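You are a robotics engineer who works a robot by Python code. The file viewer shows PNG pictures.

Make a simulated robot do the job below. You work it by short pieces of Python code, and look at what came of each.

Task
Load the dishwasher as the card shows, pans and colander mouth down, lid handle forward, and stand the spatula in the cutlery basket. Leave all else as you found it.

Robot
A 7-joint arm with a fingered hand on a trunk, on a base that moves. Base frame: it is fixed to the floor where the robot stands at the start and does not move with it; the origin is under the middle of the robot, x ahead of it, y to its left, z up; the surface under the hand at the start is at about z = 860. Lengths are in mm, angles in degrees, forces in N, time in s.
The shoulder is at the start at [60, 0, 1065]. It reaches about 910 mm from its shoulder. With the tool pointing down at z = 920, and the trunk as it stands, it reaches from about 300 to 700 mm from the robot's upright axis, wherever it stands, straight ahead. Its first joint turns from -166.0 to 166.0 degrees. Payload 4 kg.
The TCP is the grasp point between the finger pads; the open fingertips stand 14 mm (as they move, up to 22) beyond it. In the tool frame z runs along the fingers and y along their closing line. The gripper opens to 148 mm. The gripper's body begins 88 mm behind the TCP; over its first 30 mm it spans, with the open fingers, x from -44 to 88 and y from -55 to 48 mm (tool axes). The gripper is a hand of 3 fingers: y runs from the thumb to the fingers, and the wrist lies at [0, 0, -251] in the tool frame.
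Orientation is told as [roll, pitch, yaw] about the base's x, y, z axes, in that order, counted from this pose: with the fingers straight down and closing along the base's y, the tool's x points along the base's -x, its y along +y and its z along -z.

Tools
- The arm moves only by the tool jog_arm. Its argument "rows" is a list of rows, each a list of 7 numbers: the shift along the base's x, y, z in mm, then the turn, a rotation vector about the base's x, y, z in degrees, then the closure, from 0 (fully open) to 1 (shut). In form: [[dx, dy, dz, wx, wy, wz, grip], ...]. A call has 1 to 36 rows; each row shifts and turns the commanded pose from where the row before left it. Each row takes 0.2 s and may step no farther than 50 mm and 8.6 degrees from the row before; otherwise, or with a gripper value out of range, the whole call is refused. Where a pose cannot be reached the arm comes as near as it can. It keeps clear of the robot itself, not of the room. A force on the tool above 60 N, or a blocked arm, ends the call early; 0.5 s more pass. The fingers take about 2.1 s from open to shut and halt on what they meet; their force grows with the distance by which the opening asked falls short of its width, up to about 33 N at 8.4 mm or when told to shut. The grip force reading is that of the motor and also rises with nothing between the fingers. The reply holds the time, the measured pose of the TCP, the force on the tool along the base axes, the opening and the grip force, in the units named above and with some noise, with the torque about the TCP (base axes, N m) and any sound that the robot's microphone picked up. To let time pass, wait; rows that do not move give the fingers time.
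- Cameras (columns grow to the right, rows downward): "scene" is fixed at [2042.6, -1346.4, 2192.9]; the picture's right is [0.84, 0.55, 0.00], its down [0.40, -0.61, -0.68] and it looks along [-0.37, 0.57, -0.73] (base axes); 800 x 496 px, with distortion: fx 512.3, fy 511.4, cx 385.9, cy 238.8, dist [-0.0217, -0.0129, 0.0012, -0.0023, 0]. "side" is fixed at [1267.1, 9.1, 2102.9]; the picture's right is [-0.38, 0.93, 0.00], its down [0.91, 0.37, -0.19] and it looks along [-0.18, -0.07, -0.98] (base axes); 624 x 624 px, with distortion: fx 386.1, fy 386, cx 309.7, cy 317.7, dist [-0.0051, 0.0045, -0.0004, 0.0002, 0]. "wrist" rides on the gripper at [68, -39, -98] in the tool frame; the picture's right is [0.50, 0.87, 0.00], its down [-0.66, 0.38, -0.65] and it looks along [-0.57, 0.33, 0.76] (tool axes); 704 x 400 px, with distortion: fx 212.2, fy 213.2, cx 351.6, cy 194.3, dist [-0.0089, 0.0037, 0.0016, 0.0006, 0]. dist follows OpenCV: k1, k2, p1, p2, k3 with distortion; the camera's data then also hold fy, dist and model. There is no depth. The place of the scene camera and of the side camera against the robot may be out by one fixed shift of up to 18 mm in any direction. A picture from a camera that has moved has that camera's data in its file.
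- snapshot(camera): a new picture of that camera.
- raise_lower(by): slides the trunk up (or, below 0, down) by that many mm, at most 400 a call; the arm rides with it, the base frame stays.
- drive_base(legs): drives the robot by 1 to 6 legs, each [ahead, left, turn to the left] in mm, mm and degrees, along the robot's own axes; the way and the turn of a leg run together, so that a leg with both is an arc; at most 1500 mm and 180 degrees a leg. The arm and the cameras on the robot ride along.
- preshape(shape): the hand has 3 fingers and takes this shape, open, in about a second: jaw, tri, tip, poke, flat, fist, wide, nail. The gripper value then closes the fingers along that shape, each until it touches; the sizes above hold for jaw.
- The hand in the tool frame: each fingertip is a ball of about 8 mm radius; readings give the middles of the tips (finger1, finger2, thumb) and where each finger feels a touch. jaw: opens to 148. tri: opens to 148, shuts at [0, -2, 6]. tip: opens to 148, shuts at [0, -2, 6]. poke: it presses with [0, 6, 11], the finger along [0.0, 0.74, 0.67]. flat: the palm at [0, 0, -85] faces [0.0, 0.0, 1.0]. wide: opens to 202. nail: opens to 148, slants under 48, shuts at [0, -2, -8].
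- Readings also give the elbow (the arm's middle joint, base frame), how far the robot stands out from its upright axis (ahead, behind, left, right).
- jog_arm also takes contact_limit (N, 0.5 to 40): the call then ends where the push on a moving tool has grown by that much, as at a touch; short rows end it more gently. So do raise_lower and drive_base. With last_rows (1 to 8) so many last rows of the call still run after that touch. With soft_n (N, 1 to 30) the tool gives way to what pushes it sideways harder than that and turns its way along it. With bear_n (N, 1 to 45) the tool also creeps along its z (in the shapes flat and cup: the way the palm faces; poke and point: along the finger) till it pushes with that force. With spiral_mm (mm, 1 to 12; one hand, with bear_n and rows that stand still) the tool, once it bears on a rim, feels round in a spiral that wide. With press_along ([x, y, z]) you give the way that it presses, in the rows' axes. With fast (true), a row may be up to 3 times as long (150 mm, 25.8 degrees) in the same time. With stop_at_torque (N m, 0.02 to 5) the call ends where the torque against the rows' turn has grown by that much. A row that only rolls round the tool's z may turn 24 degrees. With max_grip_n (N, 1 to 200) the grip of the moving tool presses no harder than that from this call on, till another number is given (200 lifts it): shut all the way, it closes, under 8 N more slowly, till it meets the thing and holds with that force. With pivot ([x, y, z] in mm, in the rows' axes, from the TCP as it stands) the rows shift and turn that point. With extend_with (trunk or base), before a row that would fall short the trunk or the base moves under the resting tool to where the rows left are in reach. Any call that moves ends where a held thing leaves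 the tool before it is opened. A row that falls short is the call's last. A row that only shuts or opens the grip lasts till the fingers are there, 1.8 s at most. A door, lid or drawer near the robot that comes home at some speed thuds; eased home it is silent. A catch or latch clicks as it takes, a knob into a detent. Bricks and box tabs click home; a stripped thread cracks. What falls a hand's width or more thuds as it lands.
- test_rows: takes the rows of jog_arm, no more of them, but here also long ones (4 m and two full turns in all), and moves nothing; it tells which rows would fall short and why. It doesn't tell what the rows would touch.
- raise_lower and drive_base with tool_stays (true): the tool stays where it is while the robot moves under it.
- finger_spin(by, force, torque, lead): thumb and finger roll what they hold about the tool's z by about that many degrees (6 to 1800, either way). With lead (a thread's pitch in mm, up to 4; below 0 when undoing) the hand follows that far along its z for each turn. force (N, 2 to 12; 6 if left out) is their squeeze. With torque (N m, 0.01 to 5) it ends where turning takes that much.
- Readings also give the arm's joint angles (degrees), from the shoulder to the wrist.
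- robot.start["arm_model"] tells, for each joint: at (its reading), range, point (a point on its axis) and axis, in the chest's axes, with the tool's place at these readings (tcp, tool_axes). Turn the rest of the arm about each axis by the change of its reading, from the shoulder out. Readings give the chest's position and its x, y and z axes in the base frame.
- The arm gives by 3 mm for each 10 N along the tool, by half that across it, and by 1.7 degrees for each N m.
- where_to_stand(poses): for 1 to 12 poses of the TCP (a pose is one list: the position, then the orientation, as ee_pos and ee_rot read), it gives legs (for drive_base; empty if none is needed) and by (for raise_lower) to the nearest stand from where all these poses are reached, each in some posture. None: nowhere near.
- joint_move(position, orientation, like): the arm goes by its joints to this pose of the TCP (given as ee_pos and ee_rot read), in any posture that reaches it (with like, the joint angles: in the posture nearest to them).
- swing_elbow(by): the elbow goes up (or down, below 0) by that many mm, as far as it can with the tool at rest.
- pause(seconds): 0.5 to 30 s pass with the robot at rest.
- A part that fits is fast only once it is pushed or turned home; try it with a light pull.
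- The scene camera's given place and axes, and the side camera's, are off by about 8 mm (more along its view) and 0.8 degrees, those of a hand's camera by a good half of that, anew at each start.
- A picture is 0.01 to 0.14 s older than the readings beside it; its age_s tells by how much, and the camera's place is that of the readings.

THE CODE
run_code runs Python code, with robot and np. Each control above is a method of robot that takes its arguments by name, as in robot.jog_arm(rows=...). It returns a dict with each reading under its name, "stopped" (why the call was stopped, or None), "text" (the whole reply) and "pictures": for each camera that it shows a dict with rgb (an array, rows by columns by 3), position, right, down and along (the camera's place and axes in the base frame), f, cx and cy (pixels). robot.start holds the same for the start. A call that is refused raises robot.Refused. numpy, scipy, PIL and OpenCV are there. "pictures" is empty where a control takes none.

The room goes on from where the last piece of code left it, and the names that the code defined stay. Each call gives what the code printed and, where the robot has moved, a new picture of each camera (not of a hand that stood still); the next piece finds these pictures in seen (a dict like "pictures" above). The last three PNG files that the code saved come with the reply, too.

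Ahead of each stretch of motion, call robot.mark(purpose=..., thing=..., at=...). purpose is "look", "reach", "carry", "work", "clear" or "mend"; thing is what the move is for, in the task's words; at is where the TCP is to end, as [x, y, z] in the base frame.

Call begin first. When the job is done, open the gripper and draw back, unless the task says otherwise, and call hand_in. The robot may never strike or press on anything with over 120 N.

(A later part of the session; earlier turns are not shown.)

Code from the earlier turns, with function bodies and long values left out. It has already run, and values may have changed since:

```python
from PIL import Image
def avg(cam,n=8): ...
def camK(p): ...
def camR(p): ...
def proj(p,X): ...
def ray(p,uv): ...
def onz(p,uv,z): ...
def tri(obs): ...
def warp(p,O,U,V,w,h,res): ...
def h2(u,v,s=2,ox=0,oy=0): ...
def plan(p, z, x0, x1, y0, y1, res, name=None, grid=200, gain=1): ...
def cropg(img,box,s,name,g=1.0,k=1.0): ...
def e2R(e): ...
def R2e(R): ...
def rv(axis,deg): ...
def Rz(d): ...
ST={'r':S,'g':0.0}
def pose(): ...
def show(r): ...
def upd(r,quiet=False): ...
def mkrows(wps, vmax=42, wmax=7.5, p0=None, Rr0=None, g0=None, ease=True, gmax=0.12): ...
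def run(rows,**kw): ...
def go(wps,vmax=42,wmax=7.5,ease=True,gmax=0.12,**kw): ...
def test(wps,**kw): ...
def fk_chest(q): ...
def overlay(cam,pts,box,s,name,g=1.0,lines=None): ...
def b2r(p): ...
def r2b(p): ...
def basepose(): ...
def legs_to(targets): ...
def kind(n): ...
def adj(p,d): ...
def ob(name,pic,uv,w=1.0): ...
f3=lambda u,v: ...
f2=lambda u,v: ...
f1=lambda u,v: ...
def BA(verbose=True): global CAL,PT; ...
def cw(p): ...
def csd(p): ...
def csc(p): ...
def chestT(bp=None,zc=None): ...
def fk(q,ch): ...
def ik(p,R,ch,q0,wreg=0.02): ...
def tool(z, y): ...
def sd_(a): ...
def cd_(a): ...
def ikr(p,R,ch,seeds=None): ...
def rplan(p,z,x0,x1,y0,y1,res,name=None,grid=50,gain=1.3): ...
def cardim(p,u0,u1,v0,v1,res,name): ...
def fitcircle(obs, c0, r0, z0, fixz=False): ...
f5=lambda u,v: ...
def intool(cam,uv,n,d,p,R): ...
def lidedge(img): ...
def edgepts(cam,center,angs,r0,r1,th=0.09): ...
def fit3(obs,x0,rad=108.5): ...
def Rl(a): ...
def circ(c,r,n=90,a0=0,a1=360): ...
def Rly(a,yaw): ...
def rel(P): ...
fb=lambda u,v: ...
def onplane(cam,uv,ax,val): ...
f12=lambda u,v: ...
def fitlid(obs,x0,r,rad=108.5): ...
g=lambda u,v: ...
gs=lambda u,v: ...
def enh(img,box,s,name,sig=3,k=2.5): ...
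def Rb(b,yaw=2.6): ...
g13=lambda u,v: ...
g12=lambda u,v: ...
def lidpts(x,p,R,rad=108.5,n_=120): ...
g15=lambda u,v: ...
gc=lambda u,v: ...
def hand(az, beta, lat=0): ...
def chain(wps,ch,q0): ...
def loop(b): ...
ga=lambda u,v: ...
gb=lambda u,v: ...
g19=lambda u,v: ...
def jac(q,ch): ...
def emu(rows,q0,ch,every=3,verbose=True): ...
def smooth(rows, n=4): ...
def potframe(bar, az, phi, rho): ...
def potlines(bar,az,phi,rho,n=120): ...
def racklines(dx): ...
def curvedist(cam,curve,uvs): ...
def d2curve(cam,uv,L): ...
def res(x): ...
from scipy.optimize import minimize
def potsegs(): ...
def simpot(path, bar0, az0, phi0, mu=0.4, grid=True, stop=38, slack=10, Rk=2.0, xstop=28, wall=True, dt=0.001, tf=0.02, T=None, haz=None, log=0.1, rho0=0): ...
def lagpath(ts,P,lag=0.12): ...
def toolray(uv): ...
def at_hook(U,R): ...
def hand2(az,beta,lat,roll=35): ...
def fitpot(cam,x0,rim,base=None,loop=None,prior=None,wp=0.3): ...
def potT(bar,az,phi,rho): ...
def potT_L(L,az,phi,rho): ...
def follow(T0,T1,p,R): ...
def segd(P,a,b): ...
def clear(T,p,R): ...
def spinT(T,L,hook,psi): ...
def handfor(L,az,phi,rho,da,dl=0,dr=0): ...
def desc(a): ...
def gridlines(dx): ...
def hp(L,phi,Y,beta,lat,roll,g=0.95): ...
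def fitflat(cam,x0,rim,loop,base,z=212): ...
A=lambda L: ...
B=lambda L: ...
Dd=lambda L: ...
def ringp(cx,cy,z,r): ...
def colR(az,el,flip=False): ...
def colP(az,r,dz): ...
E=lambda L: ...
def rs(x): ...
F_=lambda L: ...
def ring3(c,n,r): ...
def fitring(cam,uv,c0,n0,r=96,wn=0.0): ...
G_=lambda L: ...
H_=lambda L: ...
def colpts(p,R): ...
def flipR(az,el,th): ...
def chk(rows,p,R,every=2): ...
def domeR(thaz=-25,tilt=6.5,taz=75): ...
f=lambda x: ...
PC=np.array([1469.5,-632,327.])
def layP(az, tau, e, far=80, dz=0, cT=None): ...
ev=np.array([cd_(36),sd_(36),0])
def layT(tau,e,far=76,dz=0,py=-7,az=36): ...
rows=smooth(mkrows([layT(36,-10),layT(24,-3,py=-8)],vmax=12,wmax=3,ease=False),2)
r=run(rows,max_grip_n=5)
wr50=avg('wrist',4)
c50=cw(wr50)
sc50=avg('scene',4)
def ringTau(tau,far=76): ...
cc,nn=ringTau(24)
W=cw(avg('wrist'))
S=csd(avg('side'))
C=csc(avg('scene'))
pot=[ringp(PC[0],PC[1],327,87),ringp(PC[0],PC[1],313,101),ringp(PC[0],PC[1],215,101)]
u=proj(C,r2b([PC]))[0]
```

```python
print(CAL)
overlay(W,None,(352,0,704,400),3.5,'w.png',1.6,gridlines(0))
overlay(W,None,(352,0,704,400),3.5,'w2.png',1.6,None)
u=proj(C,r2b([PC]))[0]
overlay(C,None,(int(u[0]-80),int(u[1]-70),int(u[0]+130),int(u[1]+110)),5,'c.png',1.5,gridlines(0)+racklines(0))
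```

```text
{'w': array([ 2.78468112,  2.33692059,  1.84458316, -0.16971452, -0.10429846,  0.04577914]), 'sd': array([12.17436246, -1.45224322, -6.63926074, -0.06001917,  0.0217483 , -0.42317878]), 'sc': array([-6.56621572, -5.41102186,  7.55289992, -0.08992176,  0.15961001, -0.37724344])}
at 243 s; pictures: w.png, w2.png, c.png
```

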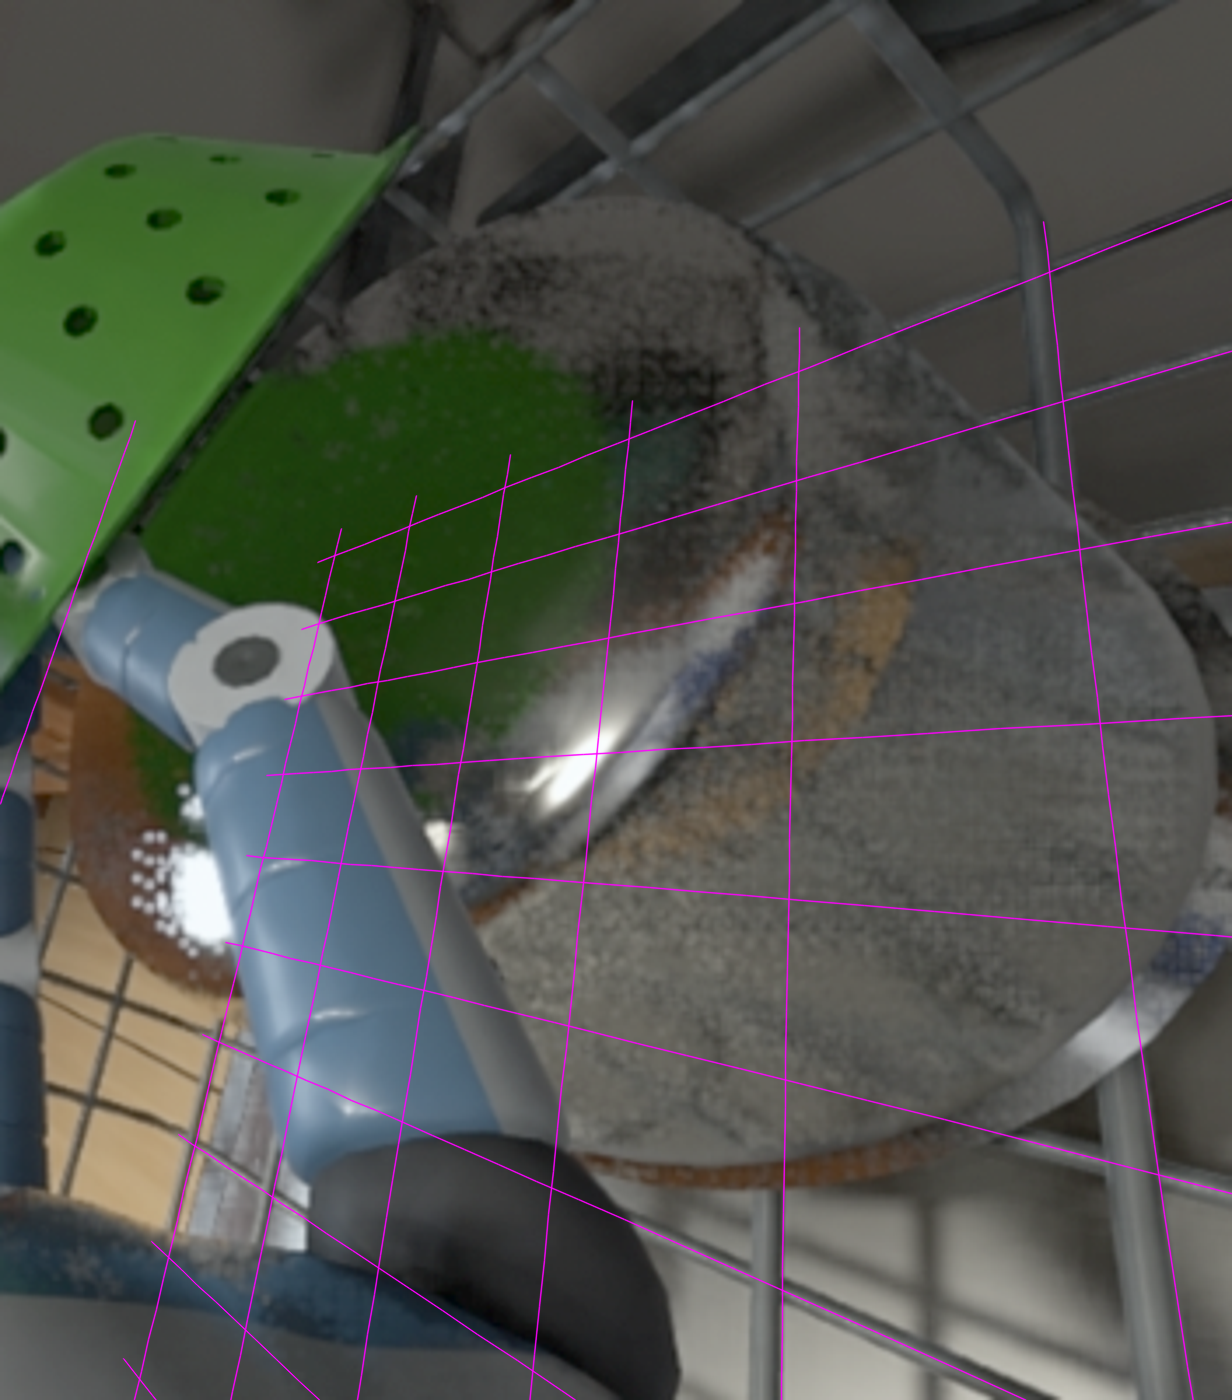

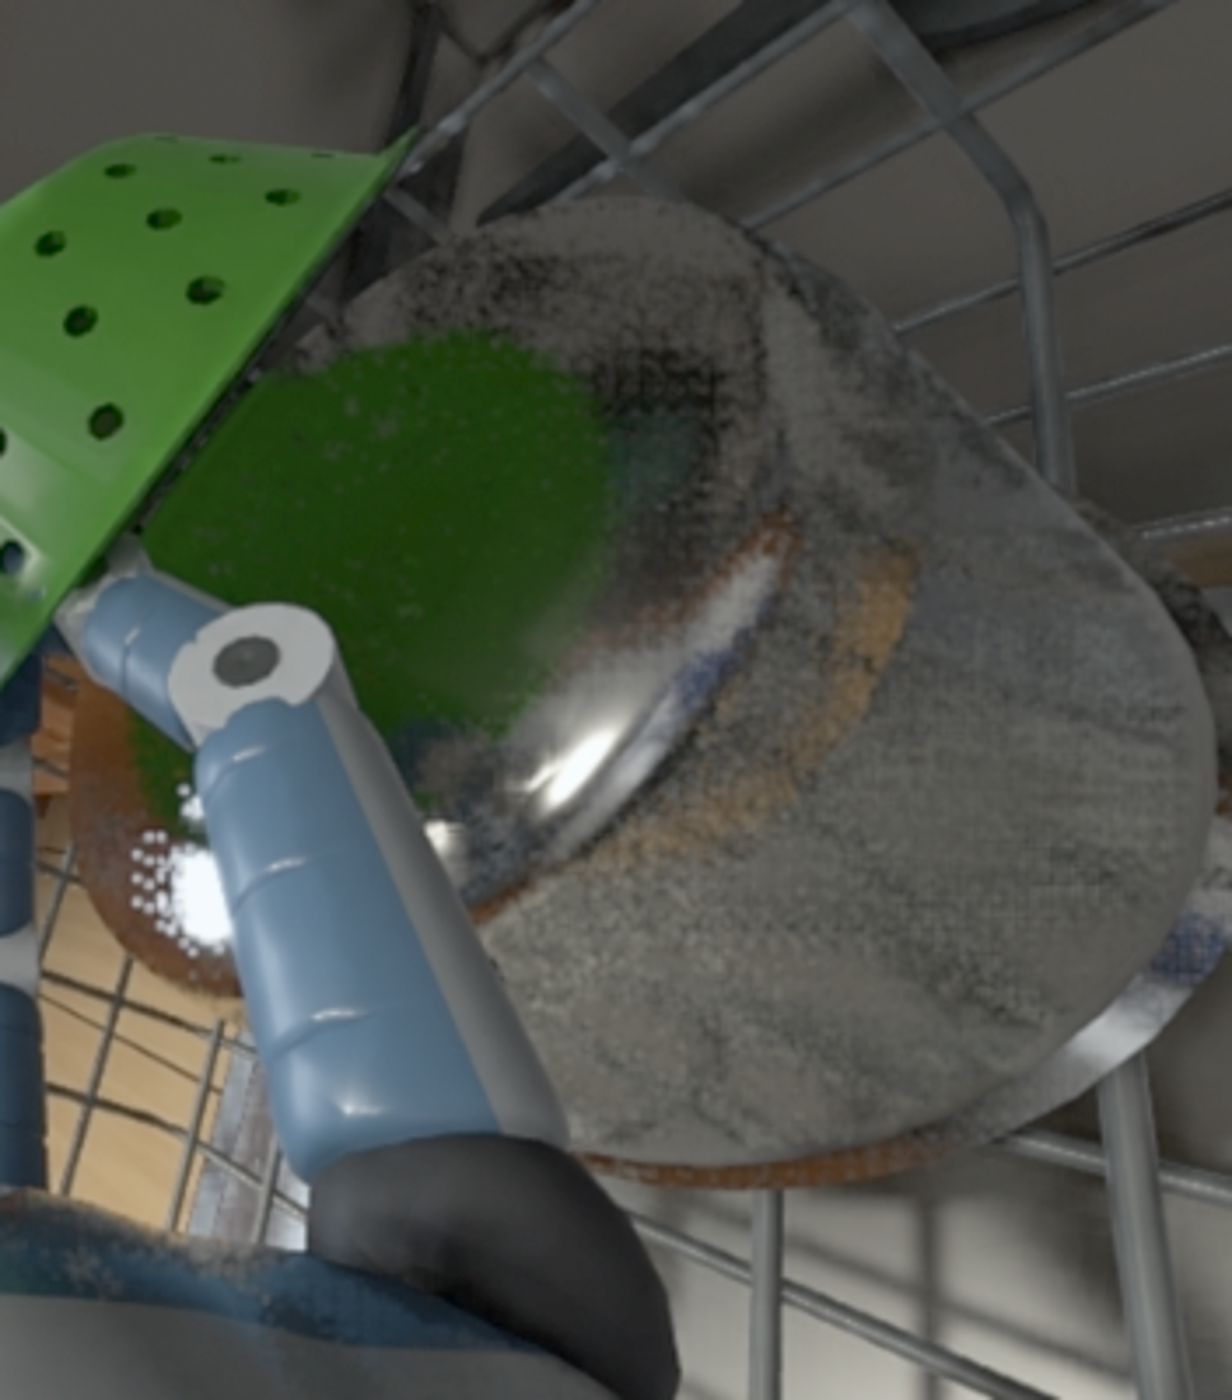

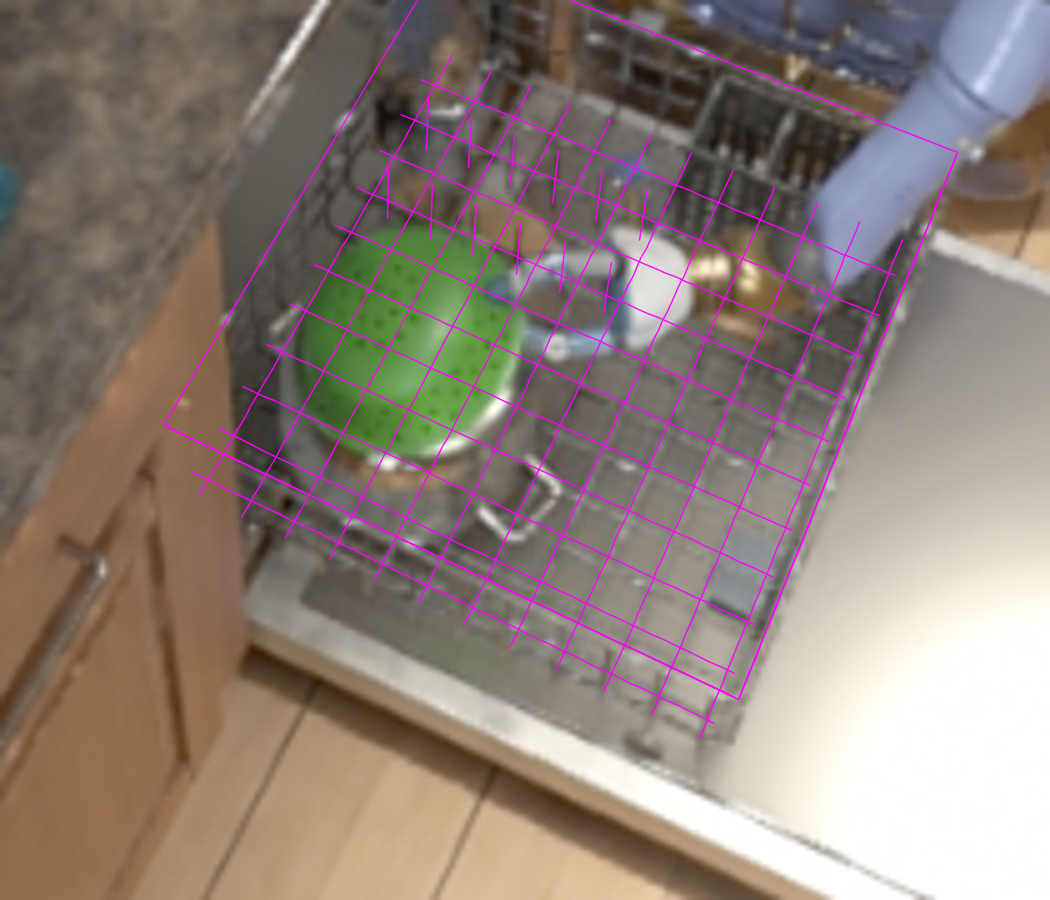

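```python
sil=np.array([h2(u,v,3.5,352,0) for u,v in [(350,305),(400,265),(480,225),(560,203),(640,198),(700,208),(750,232),(850,298),(950,390),(1050,485),(1130,565),(70,780),(80,880),(130,955),(200,990)]])
jun=np.array([h2(u,v,3.5,352,0) for u,v in [(1190,660),(1215,760),(1200,880),(1140,980),(1040,1065),(900,1135),(780,1160),(650,1160)]])
o_=b2r(np.array(W['position']))
def rayr(cam,uv):
    out=[]
    for u in uv:
        d=ray(cam,u); d=np.array(d[1] if isinstance(d,tuple) else d).ravel()[-3:]; out.append(b2r(d/np.linalg.norm(d)))
    return np.array(out)
Ds=rayr(W,sil);Dj=rayr(W,jun);tt=np.linspace(50,400,700)
def sdf(P,cx,cy,zt,r,fi,zb):
    rho=np.hypot(P[...,0]-cx,P[...,1]-cy);qx=rho-(r-fi);qz=P[...,2]-(zt-fi)
    d=np.hypot(np.maximum(qx,0),np.maximum(qz,0))+np.minimum(np.maximum(qx,qz),0)-fi
    return np.maximum(d,zb-P[...,2])
def res(x,zb=None):
    cx,cy,zt,r,fi,zb=x
    e1=sdf(o_+Ds[:,None]*tt[None,:,None],cx,cy,zt,r,fi,150).min(1)
    Pj=o_+Dj*((zb-o_[2])/Dj[:,2])[:,None];e2=np.hypot(Pj[:,0]-cx,Pj[:,1]-cy)-r
    return np.r_[e1,e2]
from scipy.optimize import least_squares
for fixr in [None,101,98]:
    f=lambda x:np.r_[res(x),(x[4]-14)*0.3,0 if fixr is None else (x[3]-fixr)*10]
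    o=least_squares(f,[1469.5,-632,327,101,14,215],diff_step=None,x_scale=1);print(fixr,o.x.round(1),o.fun.round(1))
print(o_)
```

```text
None [1542.5 -516.6  401.3   29.9   11.5  363.2] [-0.8 -0.1  0.2  0.4  0.4  0.2 -0.2 -0.4 -0.1  0.1  0.1 -0.5  0.7  0.6 -0.7 -0.1 -0.1  0.   0.1 -0.   0.  -0.  -0.  -0.8  0. ]
101 [1470.8 -617.   327.1  101.    15.9  203.3] [-0.5  0.8  0.5 -0.2 -0.7 -1.  -1.7 -0.2  0.6  1.3  1.4 -0.5  1.3  0.5 -2.1  0.2 -0.2  0.  -0.1 -0.4  0.1  0.2  0.7  0.6 -0. ]
98 [1473.8 -612.8  330.3   98.    15.8  210.1] [-0.6  0.7  0.5 -0.1 -0.6 -1.  -1.6 -0.2  0.6  1.2  1.4 -0.5  1.3  0.5 -2.1  0.2 -0.2  0.  -0.1 -0.4  0.1  0.2  0.6  0.5 -0. ]
[1571.98094697 -475.06236067  427.20107187]
at 243 s; pictures: none, as the robot has not moved
```

```python
C=csc(avg('scene',16))
u=proj(C,r2b([PC]))[0];box=(int(u[0]-40),int(u[1]-35),int(u[0]+45),int(u[1]+55))
pt=lambda cx,cy,zt,r,zb:[ringp(cx,cy,zt-14,r),ringp(cx,cy,zb,r),ringp(cx,cy,zb-4,r+6)]
im=np.hstack([overlay(C,None,box,7,None,1.3,None),overlay(C,None,box,7,None,1.3,pt(1469.5,-632,327,101,210)),overlay(C,None,box,7,None,1.3,pt(1472,-615,328,100,207))])
Image.fromarray(im).save('c.png')
box=(int(u[0]-70),int(u[1]-10),int(u[0]+90),int(u[1]+100))
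im=np.vstack([overlay(C,None,box,7,None,1.3,None),overlay(C,None,box,7,None,1.3,gridlines(0))])
Image.fromarray(im).save('c2.png')
```

```text
at 243 s; pictures: c.png, c2.png
```

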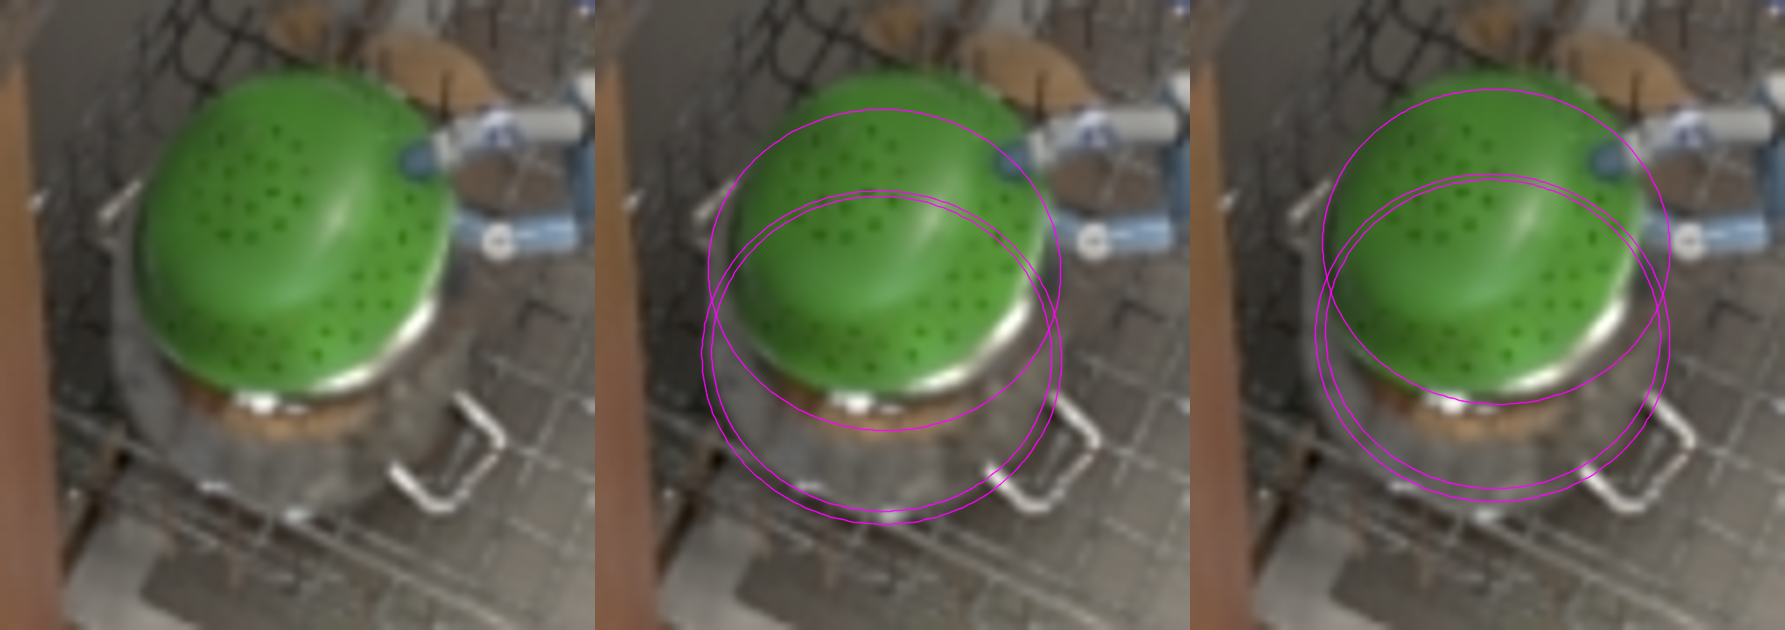

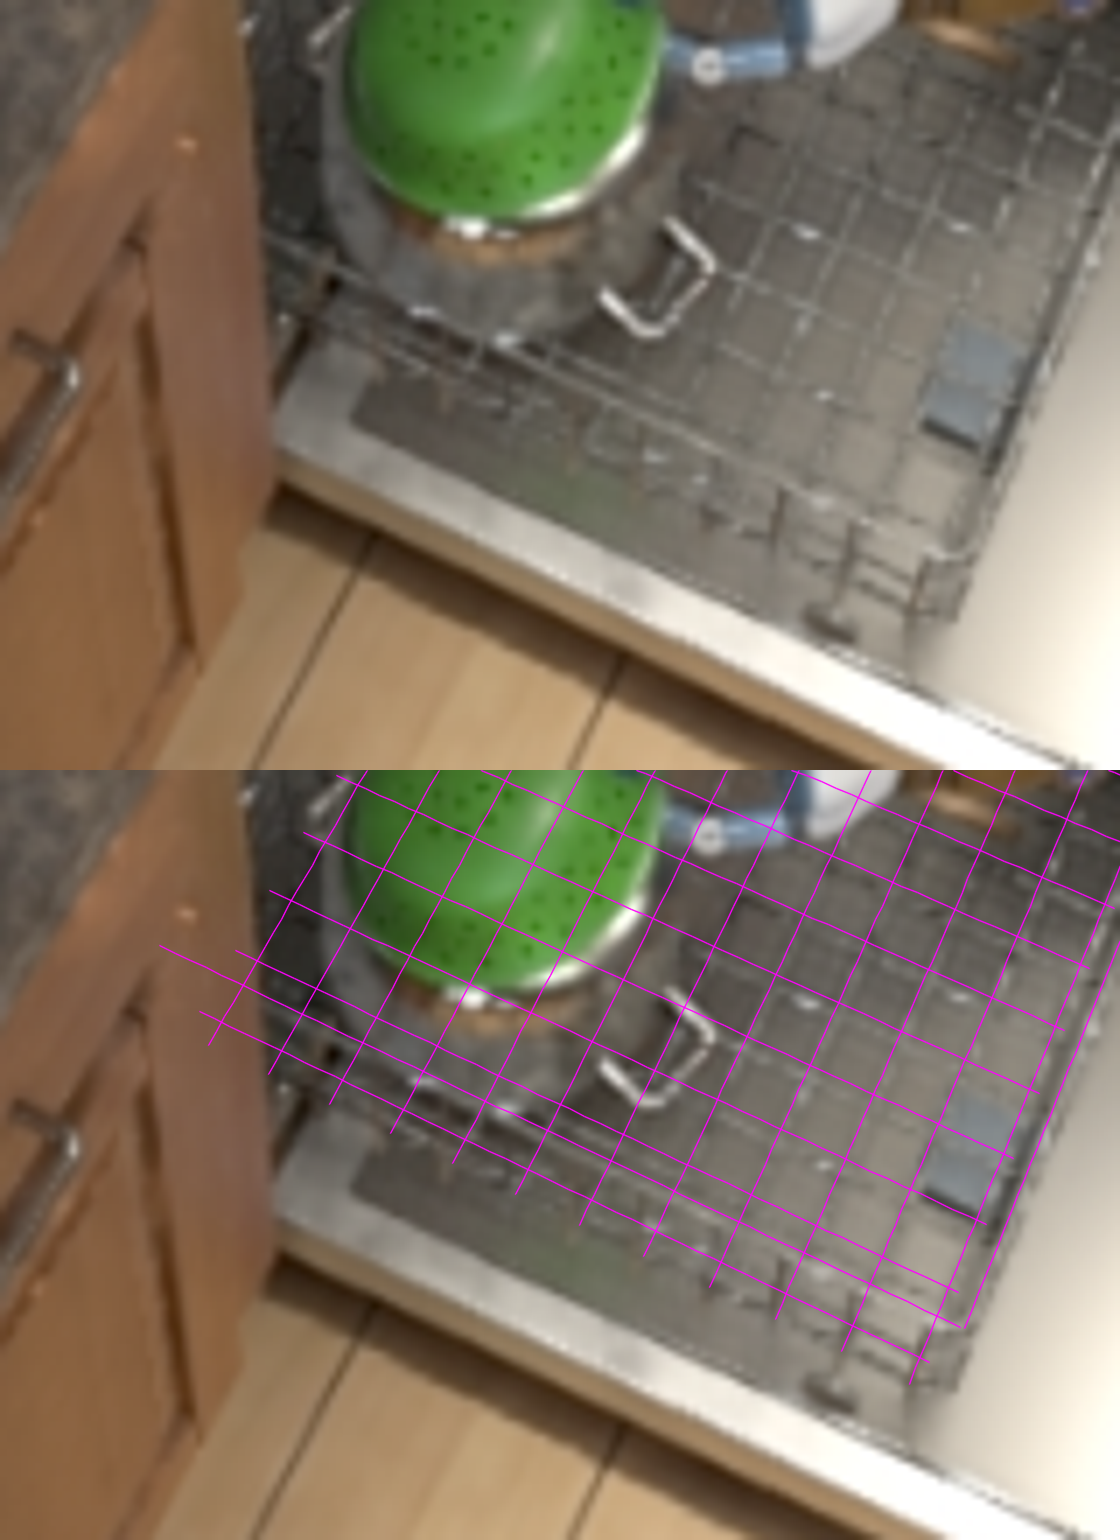

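```python
box=(int(u[0]-40),int(u[1]-35),int(u[0]+45),int(u[1]+55))
silc=np.array([h2(uu,vv,7,box[0],box[1]) for uu,vv in [(113,270),(112,330),(120,390),(150,445),(466,300),(470,350),(462,385)]])
oc=b2r(np.array(C['position']));Dc=rayr(C,silc);tc=np.linspace(1900,2400,1000)
def sdf2(P,cx,cy,zt,r,fi,zb,tp):
    rho=np.hypot(P[...,0]-cx,P[...,1]-cy)-tp*(zt-P[...,2])/120;qx=rho-(r-fi);qz=P[...,2]-(zt-fi)
    d=np.hypot(np.maximum(qx,0),np.maximum(qz,0))+np.minimum(np.maximum(qx,qz),0)-fi
    return np.maximum(d,zb-P[...,2])
def res2(x):
    cx,cy,zt,r,fi,zb,tp=x
    e1=sdf2(o_+Ds[:,None]*tt[None,:,None],cx,cy,zt,r,fi,150,tp).min(1)
    Pj=o_+Dj*((zb-o_[2])/Dj[:,2])[:,None];e2=np.hypot(Pj[:,0]-cx,Pj[:,1]-cy)-r-tp*(zt-zb)/120
    e3=sdf2(oc+Dc[:,None]*tc[None,:,None],cx,cy,zt,r,fi,204,tp).min(1)
    return e1,e2,e3
for zb in [204,208,212]:
    f=lambda x:np.r_[res2(x)[0],res2(x)[1],res2(x)[2]*0.01,(x[4]-14)*0.2,(x[5]-zb)*10]
    o=least_squares(f,[1469.5,-620,327,101,14,zb,0]);print(zb,o.x.round(1),[e.round(1) for e in res2(o.x)])
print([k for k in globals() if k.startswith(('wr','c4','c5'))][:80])
```

```text
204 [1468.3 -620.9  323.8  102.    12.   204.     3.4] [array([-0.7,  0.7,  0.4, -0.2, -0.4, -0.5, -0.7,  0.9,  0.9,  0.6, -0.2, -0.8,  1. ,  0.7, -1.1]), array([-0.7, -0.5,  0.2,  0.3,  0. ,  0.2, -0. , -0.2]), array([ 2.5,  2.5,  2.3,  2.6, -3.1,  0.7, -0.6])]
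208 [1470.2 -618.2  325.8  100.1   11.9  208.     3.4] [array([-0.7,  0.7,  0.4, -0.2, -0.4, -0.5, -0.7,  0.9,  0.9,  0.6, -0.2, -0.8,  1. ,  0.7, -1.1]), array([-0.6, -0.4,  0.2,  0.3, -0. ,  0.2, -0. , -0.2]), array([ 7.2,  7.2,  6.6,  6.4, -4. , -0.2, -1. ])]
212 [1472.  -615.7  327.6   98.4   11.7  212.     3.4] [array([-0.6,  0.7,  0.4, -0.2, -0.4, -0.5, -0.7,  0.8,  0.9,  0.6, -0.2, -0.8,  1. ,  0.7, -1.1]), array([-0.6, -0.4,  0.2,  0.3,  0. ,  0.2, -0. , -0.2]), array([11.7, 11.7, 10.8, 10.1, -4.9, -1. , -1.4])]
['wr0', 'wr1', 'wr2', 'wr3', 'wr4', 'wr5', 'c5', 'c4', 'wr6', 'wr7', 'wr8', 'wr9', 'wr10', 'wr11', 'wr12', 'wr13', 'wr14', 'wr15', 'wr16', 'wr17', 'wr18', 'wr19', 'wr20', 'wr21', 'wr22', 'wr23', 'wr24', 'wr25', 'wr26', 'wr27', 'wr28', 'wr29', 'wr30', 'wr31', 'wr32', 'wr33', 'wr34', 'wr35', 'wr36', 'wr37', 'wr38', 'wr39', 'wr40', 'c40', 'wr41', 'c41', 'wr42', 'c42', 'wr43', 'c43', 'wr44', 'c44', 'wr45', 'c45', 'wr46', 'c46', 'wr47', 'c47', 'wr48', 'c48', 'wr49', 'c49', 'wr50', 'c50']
at 243 s; pictures: none, as the robot has not moved
```

```python
PCo=PC.copy()
def greenmask(cam):
    r=cam['rgb'].astype(float);return (r[...,1]-0.5*(r[...,0]+r[...,2]))/(r[...,1]+20)
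box=(int(u[0]-40),int(u[1]-35),int(u[0]+45),int(u[1]+55))
rimc=np.array([h2(uu,vv,7,box[0],box[1]) for uu,vv in [(300,69),(350,74),(400,100),(240,82),(190,122),(150,180),(132,250),(140,320),(175,368),(230,393),(290,395),(350,372),(405,325),(440,265),(453,205)]])
rimw=np.array([h2(uu,vv,2) for uu,vv in [(941,75),(900,138),(850,203),(800,265),(740,343),(690,412),(647,470)]])
c0,n0=ringTau(22);
def fit2(c0,n0,rimw,rimc,Wc,Cc,r=96,wc=1.0):
    uu=np.cross(n0,[0.3,0.9,0.1]);uu/=np.linalg.norm(uu);vv=np.cross(n0,uu)
    N=lambda x:(n0+(x[3]*uu+x[4]*vv)/100)/np.linalg.norm(n0+(x[3]*uu+x[4]*vv)/100)
    f=lambda x:np.r_[d2curve(Wc,rimw,ring3(c0+x[:3],N(x),r))*0.6,d2curve(Cc,rimc,ring3(c0+x[:3],N(x),r))*wc]
    x=np.zeros(5)
    for it in range(4):
        o=minimize(lambda d:np.sum(f(x+d)**2),np.zeros(5),method='Nelder-Mead',options=dict(initial_simplex=np.r_[np.zeros((1,5)),4*np.eye(5)],maxfev=900));x=x+o.x
    c=c0+x[:3];n=N(x);nr=b2r(n);print('centre',b2r(c).round(1),'n',nr.round(3),'tilt',np.degrees(np.arccos(abs(nr[2]))).round(1),'res',f(x).round(1))
    L=b2r(ring3(c,n,86));print('lowest',L[np.argmin(L[:,2])].round(1),'highest',L[np.argmax(L[:,2])].round(1));return c,n
cc,nn=fit2(c0,n0,rimw,rimc,W,C)
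overlay(W,None,(250,0,550,300),4,'w.png',1.5,[ring3(cc,nn,96)])
overlay(C,None,box,9,'c.png',1.3,[ring3(cc,nn,96)]+pt(1468,-623,324,103,206));
```

```text
centre [1469.1 -635.1  361.5] n [ 0.267  0.207 -0.941] tilt 19.7 res [0.8 0.5 0.  0.2 0.3 0.  0.3 0.1 0.1 0.1 0.4 0.4 0.8 0.7 0.4 0.9 0.7 0.6 0.2 0.2 0.2 0.3]
lowest [1405.7 -685.5  332.5] highest [1533.3 -585.8  390.5]
at 243 s; pictures: w.png, c.png
```

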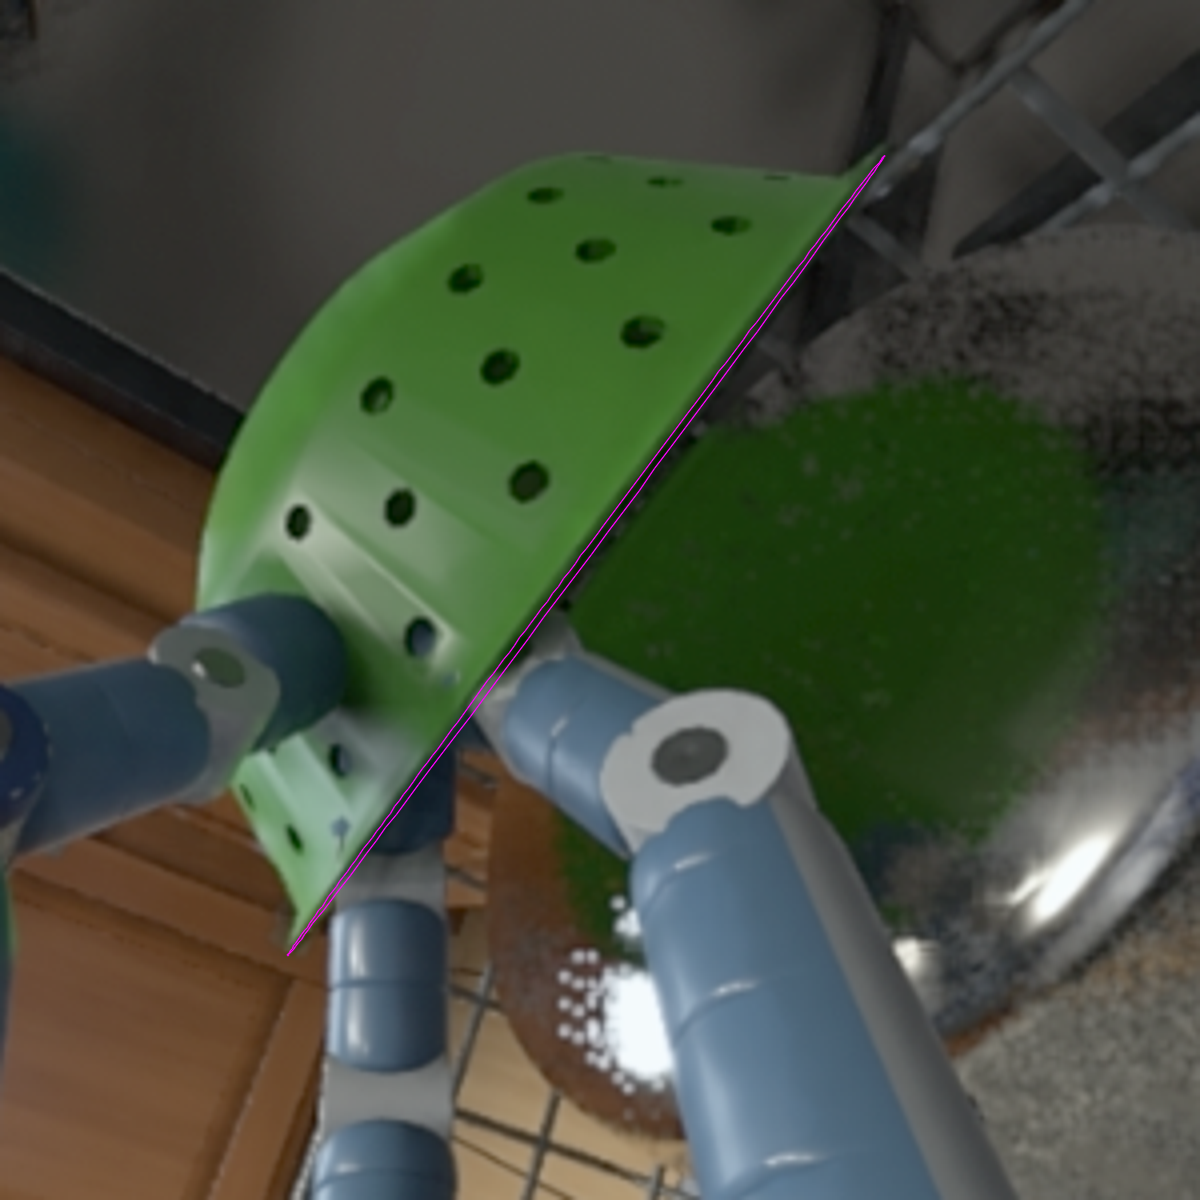

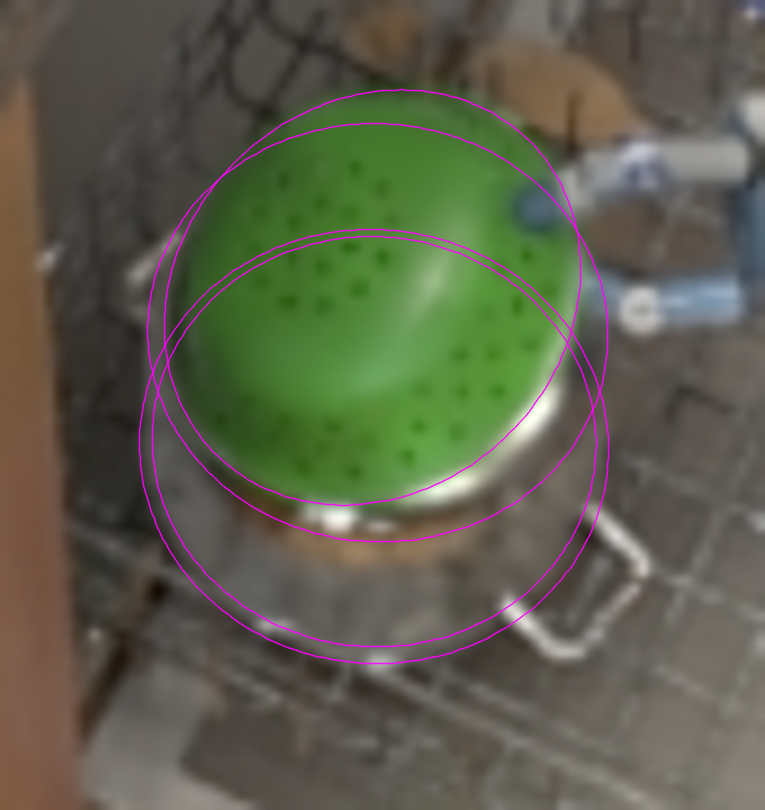

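```python
p,R=pose()
def ontool(cam,uv,n,d):
    o=(np.array(cam['position'])-p)@R; v=ray(cam,np.array(uv,float))@R; n=np.array(n,float); t=(d-o@n)/(v@n); return o+t*v
for nm,uv,d in [('mid',h2(470,362),11),('dist',h2(608,335),8),('base',h2(385,690),0)]:
    print(nm,ontool(W,uv,[1,0,0],d).round(1))
n1=np.array([sd_(30),-cd_(30),0]);e1=np.array([cd_(30),sd_(30),0])
for nm,uv,d in [('mid',h2(845,378),11),('dist',h2(760,335),8)]:
    P=ontool(W,uv,n1,d);print(nm,P.round(1),'rad',(P@e1).round(1))
L=(ring3(cc,nn,86)-p)@R;i=np.argmin(np.abs(L[:,0])+1000*(L[:,2]>80));print('edge',L[i].round(1),'n',(nn@R).round(3),'c',((cc-p)@R).round(1))
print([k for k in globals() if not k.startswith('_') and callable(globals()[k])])
```

```text
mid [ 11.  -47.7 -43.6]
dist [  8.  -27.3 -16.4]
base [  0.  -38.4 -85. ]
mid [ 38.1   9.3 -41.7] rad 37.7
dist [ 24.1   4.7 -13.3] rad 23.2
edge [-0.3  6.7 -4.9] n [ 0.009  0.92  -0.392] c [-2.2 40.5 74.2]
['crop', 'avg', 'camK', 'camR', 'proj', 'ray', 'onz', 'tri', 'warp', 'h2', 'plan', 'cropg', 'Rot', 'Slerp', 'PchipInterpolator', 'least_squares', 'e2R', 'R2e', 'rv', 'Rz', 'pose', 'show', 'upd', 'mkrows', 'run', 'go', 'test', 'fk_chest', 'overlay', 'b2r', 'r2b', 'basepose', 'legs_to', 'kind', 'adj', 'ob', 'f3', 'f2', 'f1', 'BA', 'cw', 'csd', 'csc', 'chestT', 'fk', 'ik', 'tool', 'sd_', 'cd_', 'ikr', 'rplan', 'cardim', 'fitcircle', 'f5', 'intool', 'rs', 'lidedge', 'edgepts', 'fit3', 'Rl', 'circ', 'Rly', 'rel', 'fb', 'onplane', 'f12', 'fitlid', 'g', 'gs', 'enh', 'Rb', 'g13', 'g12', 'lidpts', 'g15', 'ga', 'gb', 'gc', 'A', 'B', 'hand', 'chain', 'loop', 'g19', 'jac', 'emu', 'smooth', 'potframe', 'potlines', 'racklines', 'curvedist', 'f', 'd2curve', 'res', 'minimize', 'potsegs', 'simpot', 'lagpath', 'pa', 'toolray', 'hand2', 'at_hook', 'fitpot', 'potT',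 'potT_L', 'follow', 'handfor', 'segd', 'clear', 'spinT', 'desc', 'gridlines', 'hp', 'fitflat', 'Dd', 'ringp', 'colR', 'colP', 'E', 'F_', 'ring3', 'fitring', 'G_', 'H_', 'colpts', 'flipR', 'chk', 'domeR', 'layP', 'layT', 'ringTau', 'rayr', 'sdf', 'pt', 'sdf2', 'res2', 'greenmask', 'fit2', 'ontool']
at 243 s; pictures: none, as the robot has not moved
```

```python
PC=np.array([1468.,-623,327]);AZ=40.5
def ballT(s,z,el,g,az=None,PCc=None):
    az=AZ if az is None else az;Rh=colR(az,el);e=np.array([cd_(az),sd_(az),0]);rad=8+74*(1-g)
    P=(PC if PCc is None else PCc)*[1,1,0]+s*e+[0,0,z]
    return r2b(P)-Rh@[0,rad/2,6],Rh,g
w=[(r2b([1526.9,-572.6,397.]),colR(40,-3),1.0),ballT(73,383,-2,0.88),ballT(75,372,0,0.8),ballT(79,357,5,0.73),ballT(81.6,344,10,0.68)]
for x in w: print(b2r(x[0]).round(1))
rows=mkrows(w,vmax=7,wmax=2.2,gmax=0.05);print(len(rows))
q=emu(rows,ST['r']['joint angles'],chestT(),4)
robot.mark(purpose='carry',thing='colander',at=[float(v) for v in w[-1][0]])
r=run(rows);print(r['text'])
wr51=cw(avg('wrist'));c51=csc(avg('scene'))
PT=pt(1468,-623,325,103,206)
overlay(wr51,None,(0,0,704,400),2,'w.png',1.5,PT)
overlay(c51,None,box,9,'c.png',1.3,None);
```

```text
[1526.9 -572.6  397. ]
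[1528.3 -571.5  391.2]
[1529.6 -570.4  383.4]
[1531.7 -568.6  371.5]
[1532.5 -568.   360.6]
12
0 [1529. -585.  398.] q [-37.  75. -35.  94. -93.  59. -10.] elb [1826. -258.  639.] d 505.0 err 0.0
4 [1528. -573.  393.] q [-39.  75. -36. 100. -99.  57.  -2.] elb [1834. -252.  643.] d 481.0 err 0.0
8 [1532. -570.  373.] q [ -39.   72.  -34.  101. -100.   52.   -3.] elb [1829. -252.  658.] d 475.0 err 0.0
11 [1532. -569.  361.] q [ -37.   70.  -33.  102. -101.   48.   -4.] elb [1822. -252.  671.] d 471.0 err 0.0
t 245.5 stop: None pos [1583.3, -404.0, 360.3] rot [-79.7, 0.4, -43.8] F [0.6, 0.3, 0.8] M [-0.05, 0.02, -0.01] open 44.5 gf 2.0
  q [-37.3, 69.6, -32.6, 102.1, -100.4, 47.8, -5.2] elbow [1842.8, -58.7, 670.0] base [1626.0, 251.5, -84.5] trunk [-15.0, 575.0]
   {'stopped': None, 'time_s': 245.5, 'ee_pos': [1583.3, -404.0, 360.3], 'ee_rot': [-79.7, 0.4, -43.8], 'wrist_force': [0.6, 0.3, 0.8], 'moment': [-0.05, 0.02, -0.01], 'opening': 44.5, 'grip_force': 2.0, 'shape': 'jaw', 'fingertips': [[21.5, 13.2, 3.8], [-23.7, 13.8, 3.8], [0.9, -26.0, 3.1]], 'touch': [[24.4, 7.2, 0.7], None, None], 'joint angles': [-37.3, 69.6, -32.6, 102.1, -100.4, 47.8, -5.2], 'elbow': [1842.8, -58.7, 670.0], "joints allow a turn about the tool's z of": [180.0, -170.0], 'trunk travel left (down, up)': [-15.0, 575.0], 'robot x, y, heading': [1626.0, 251.5, -84.5], 'stands out': [685.0, 328.0, 312.0, 306.0], 'chest position': [1624.6, 251.5, 582.8], 'chest axes': [[0.0974, -0.9952, -0.0002], [0.9952, 0.0974, -0.0001], [0.0001, -0.0002, 1.0]], 'stops so far': 1}
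time_s: 245.5
ee_pos: [1583.3, -404.0, 360.3]
ee_rot: [-79.7, 0.4, -43.8]
wrist_force: [0.6, 0.3, 0.8]
moment: [-0.05, 0.02, -0.01]
opening: 44.5
grip_force: 2.0
shape: jaw
fingertips: [[21.5, 13.2, 3.8], [-23.7, 13.8, 3.8], [0.9, -26.0, 3.1]]
touch: [[24.4, 7.2, 0.7], -, -]
joint angles: [-37.3, 69.6, -32.6, 102.1, -100.4, 47.8, -5.2]
elbow: [1842.8, -58.7, 670.0]
joints allow a turn about the tool's z of: [180.0, -170.0]
trunk travel left (down, up): [-15.0, 575.0]
robot x, y, heading: [1626.0, 251.5, -84.5]
stands out: [685.0, 328.0, 312.0, 306.0]
chest position: [1624.6, 251.5, 582.8]
chest axes: [[0.0974, -0.9952, -0.0002], [0.9952, 0.0974, -0.0001], [0.0001, -0.0002, 1.0]]
stops so far: 1
at 246 s; pictures: scene, wrist, side, w.png, c.png
```

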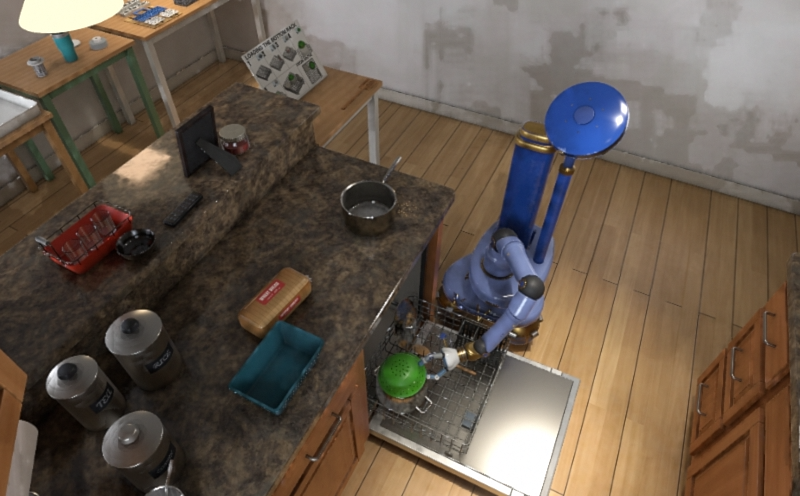

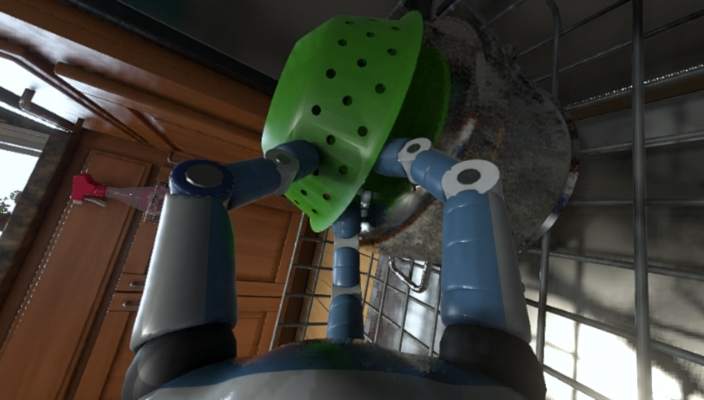

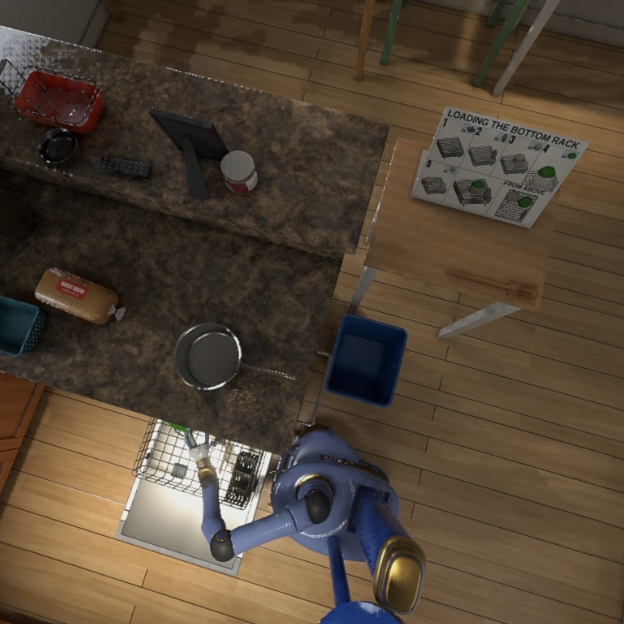

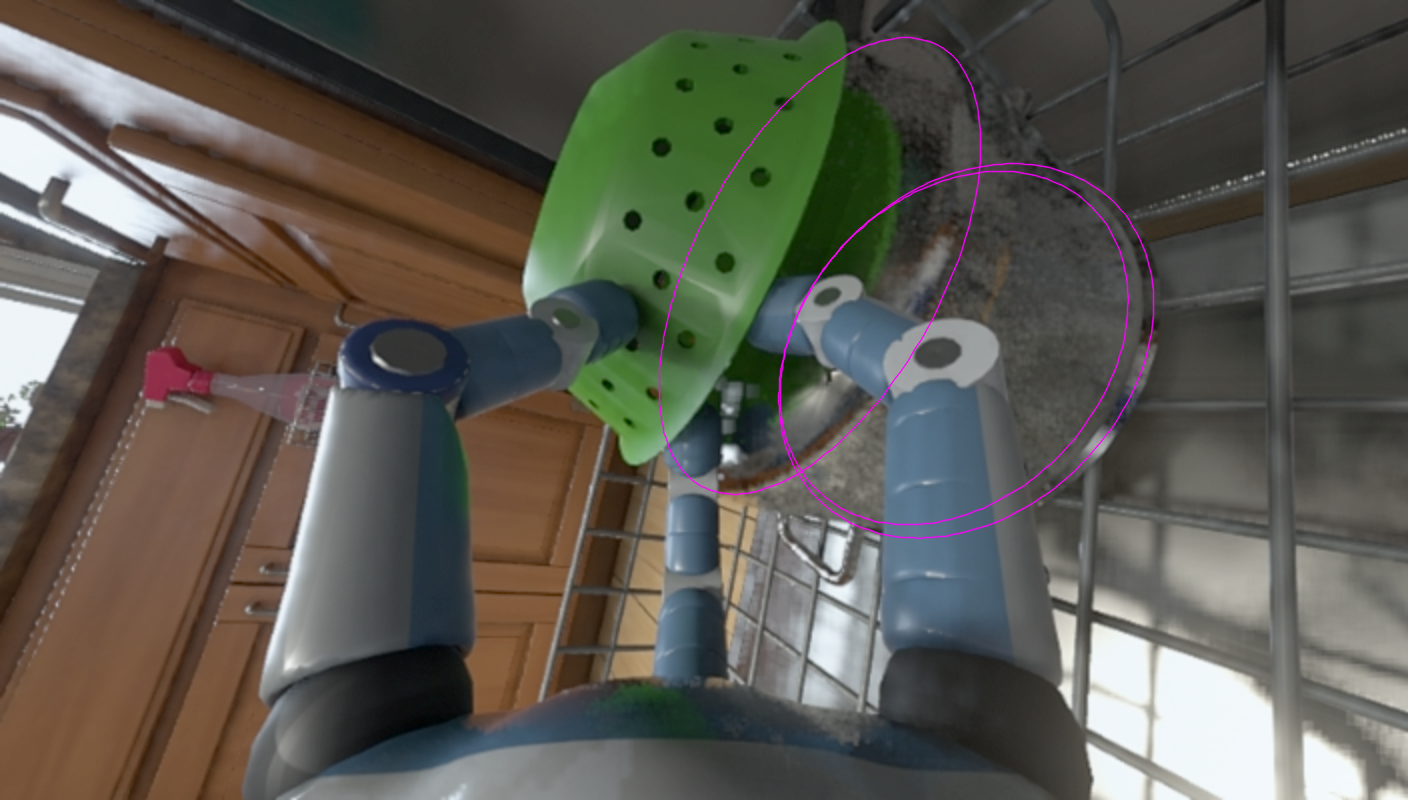

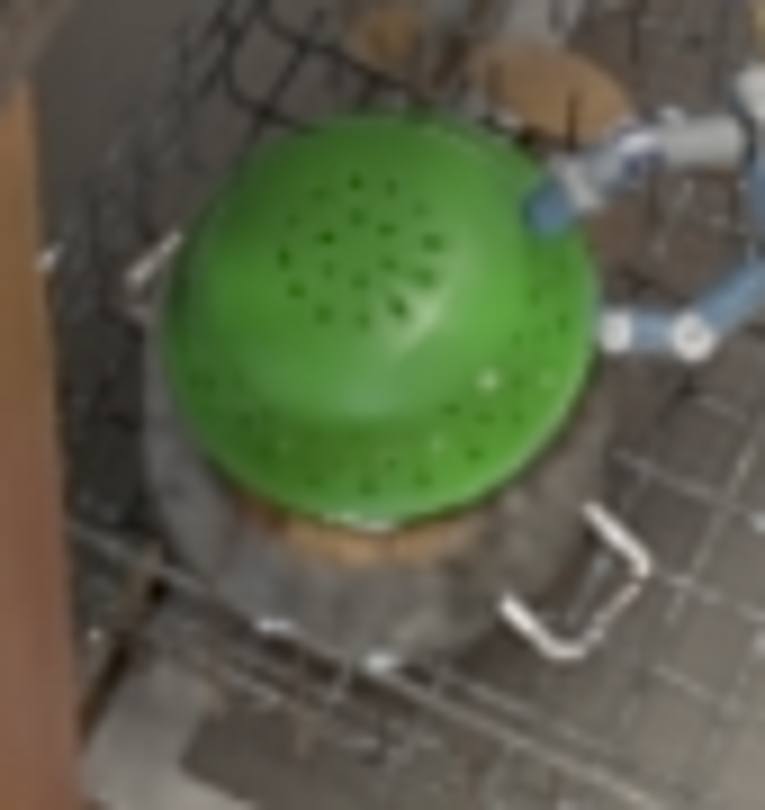

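```python
rimc=np.array([h2(uu,vv,9,box[0],box[1]) for uu,vv in [(390,111),(450,120),(510,150),(320,122),(250,165),(190,245),(165,330),(180,410),(230,478),(300,512),(370,520),(450,503),(520,458),(575,385),(598,310)]])
rimw=np.array([h2(uu,vv,2) for uu,vv in [(830,20),(845,50),(838,110),(815,185),(785,258),(750,327),(715,385),(680,430),(640,464),(621,450)]])
cc,nn=fit2(r2b([1472,-620,340]),r2b([sd_(8)*.76,sd_(8)*.65,-cd_(8)]),rimw,rimc,wr51,c51)
overlay(wr51,None,(250,0,550,300),4,'w.png',1.5,[ring3(cc,nn,96),ringp(1468,-623,325,91),ringp(1468,-623,313,103)])
overlay(c51,None,box,9,'c.png',1.3,[ring3(cc,nn,96)]+PT);
p,R=pose();T=np.array(ST['r']['fingertips']);e_=np.array([cd_(AZ),sd_(AZ),0]);l_=np.array([-sd_(AZ),cd_(AZ),0])
for t in list(T)+[(cc-p)@R]:
    P=b2r(p+R@t)-PC*[1,1,0];print('s,l,z',round(P@e_,1),round(P@l_,1),round(P[2],1))
```

```text
centre [1470.8 -629.4  339.2] n [ 0.091  0.131 -0.987] tilt 9.2 res [0.9 0.2 0.1 0.2 0.2 0.1 0.  0.4 0.2 0.3 0.3 0.3 0.5 0.3 0.8 1.1 0.2 0.4 0.8 0.5 0.2 0.  0.3 0.2 0.4]
lowest [1423.4 -699.8  325.4] highest [1519.4 -559.8  352.9]
s,l,z 83.9 22.1 346.8
s,l,z 83.8 -23.1 345.9
s,l,z 77.5 1.3 385.3
s,l,z -2.0 -6.7 339.2
at 246 s; pictures: w.png, c.png
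```

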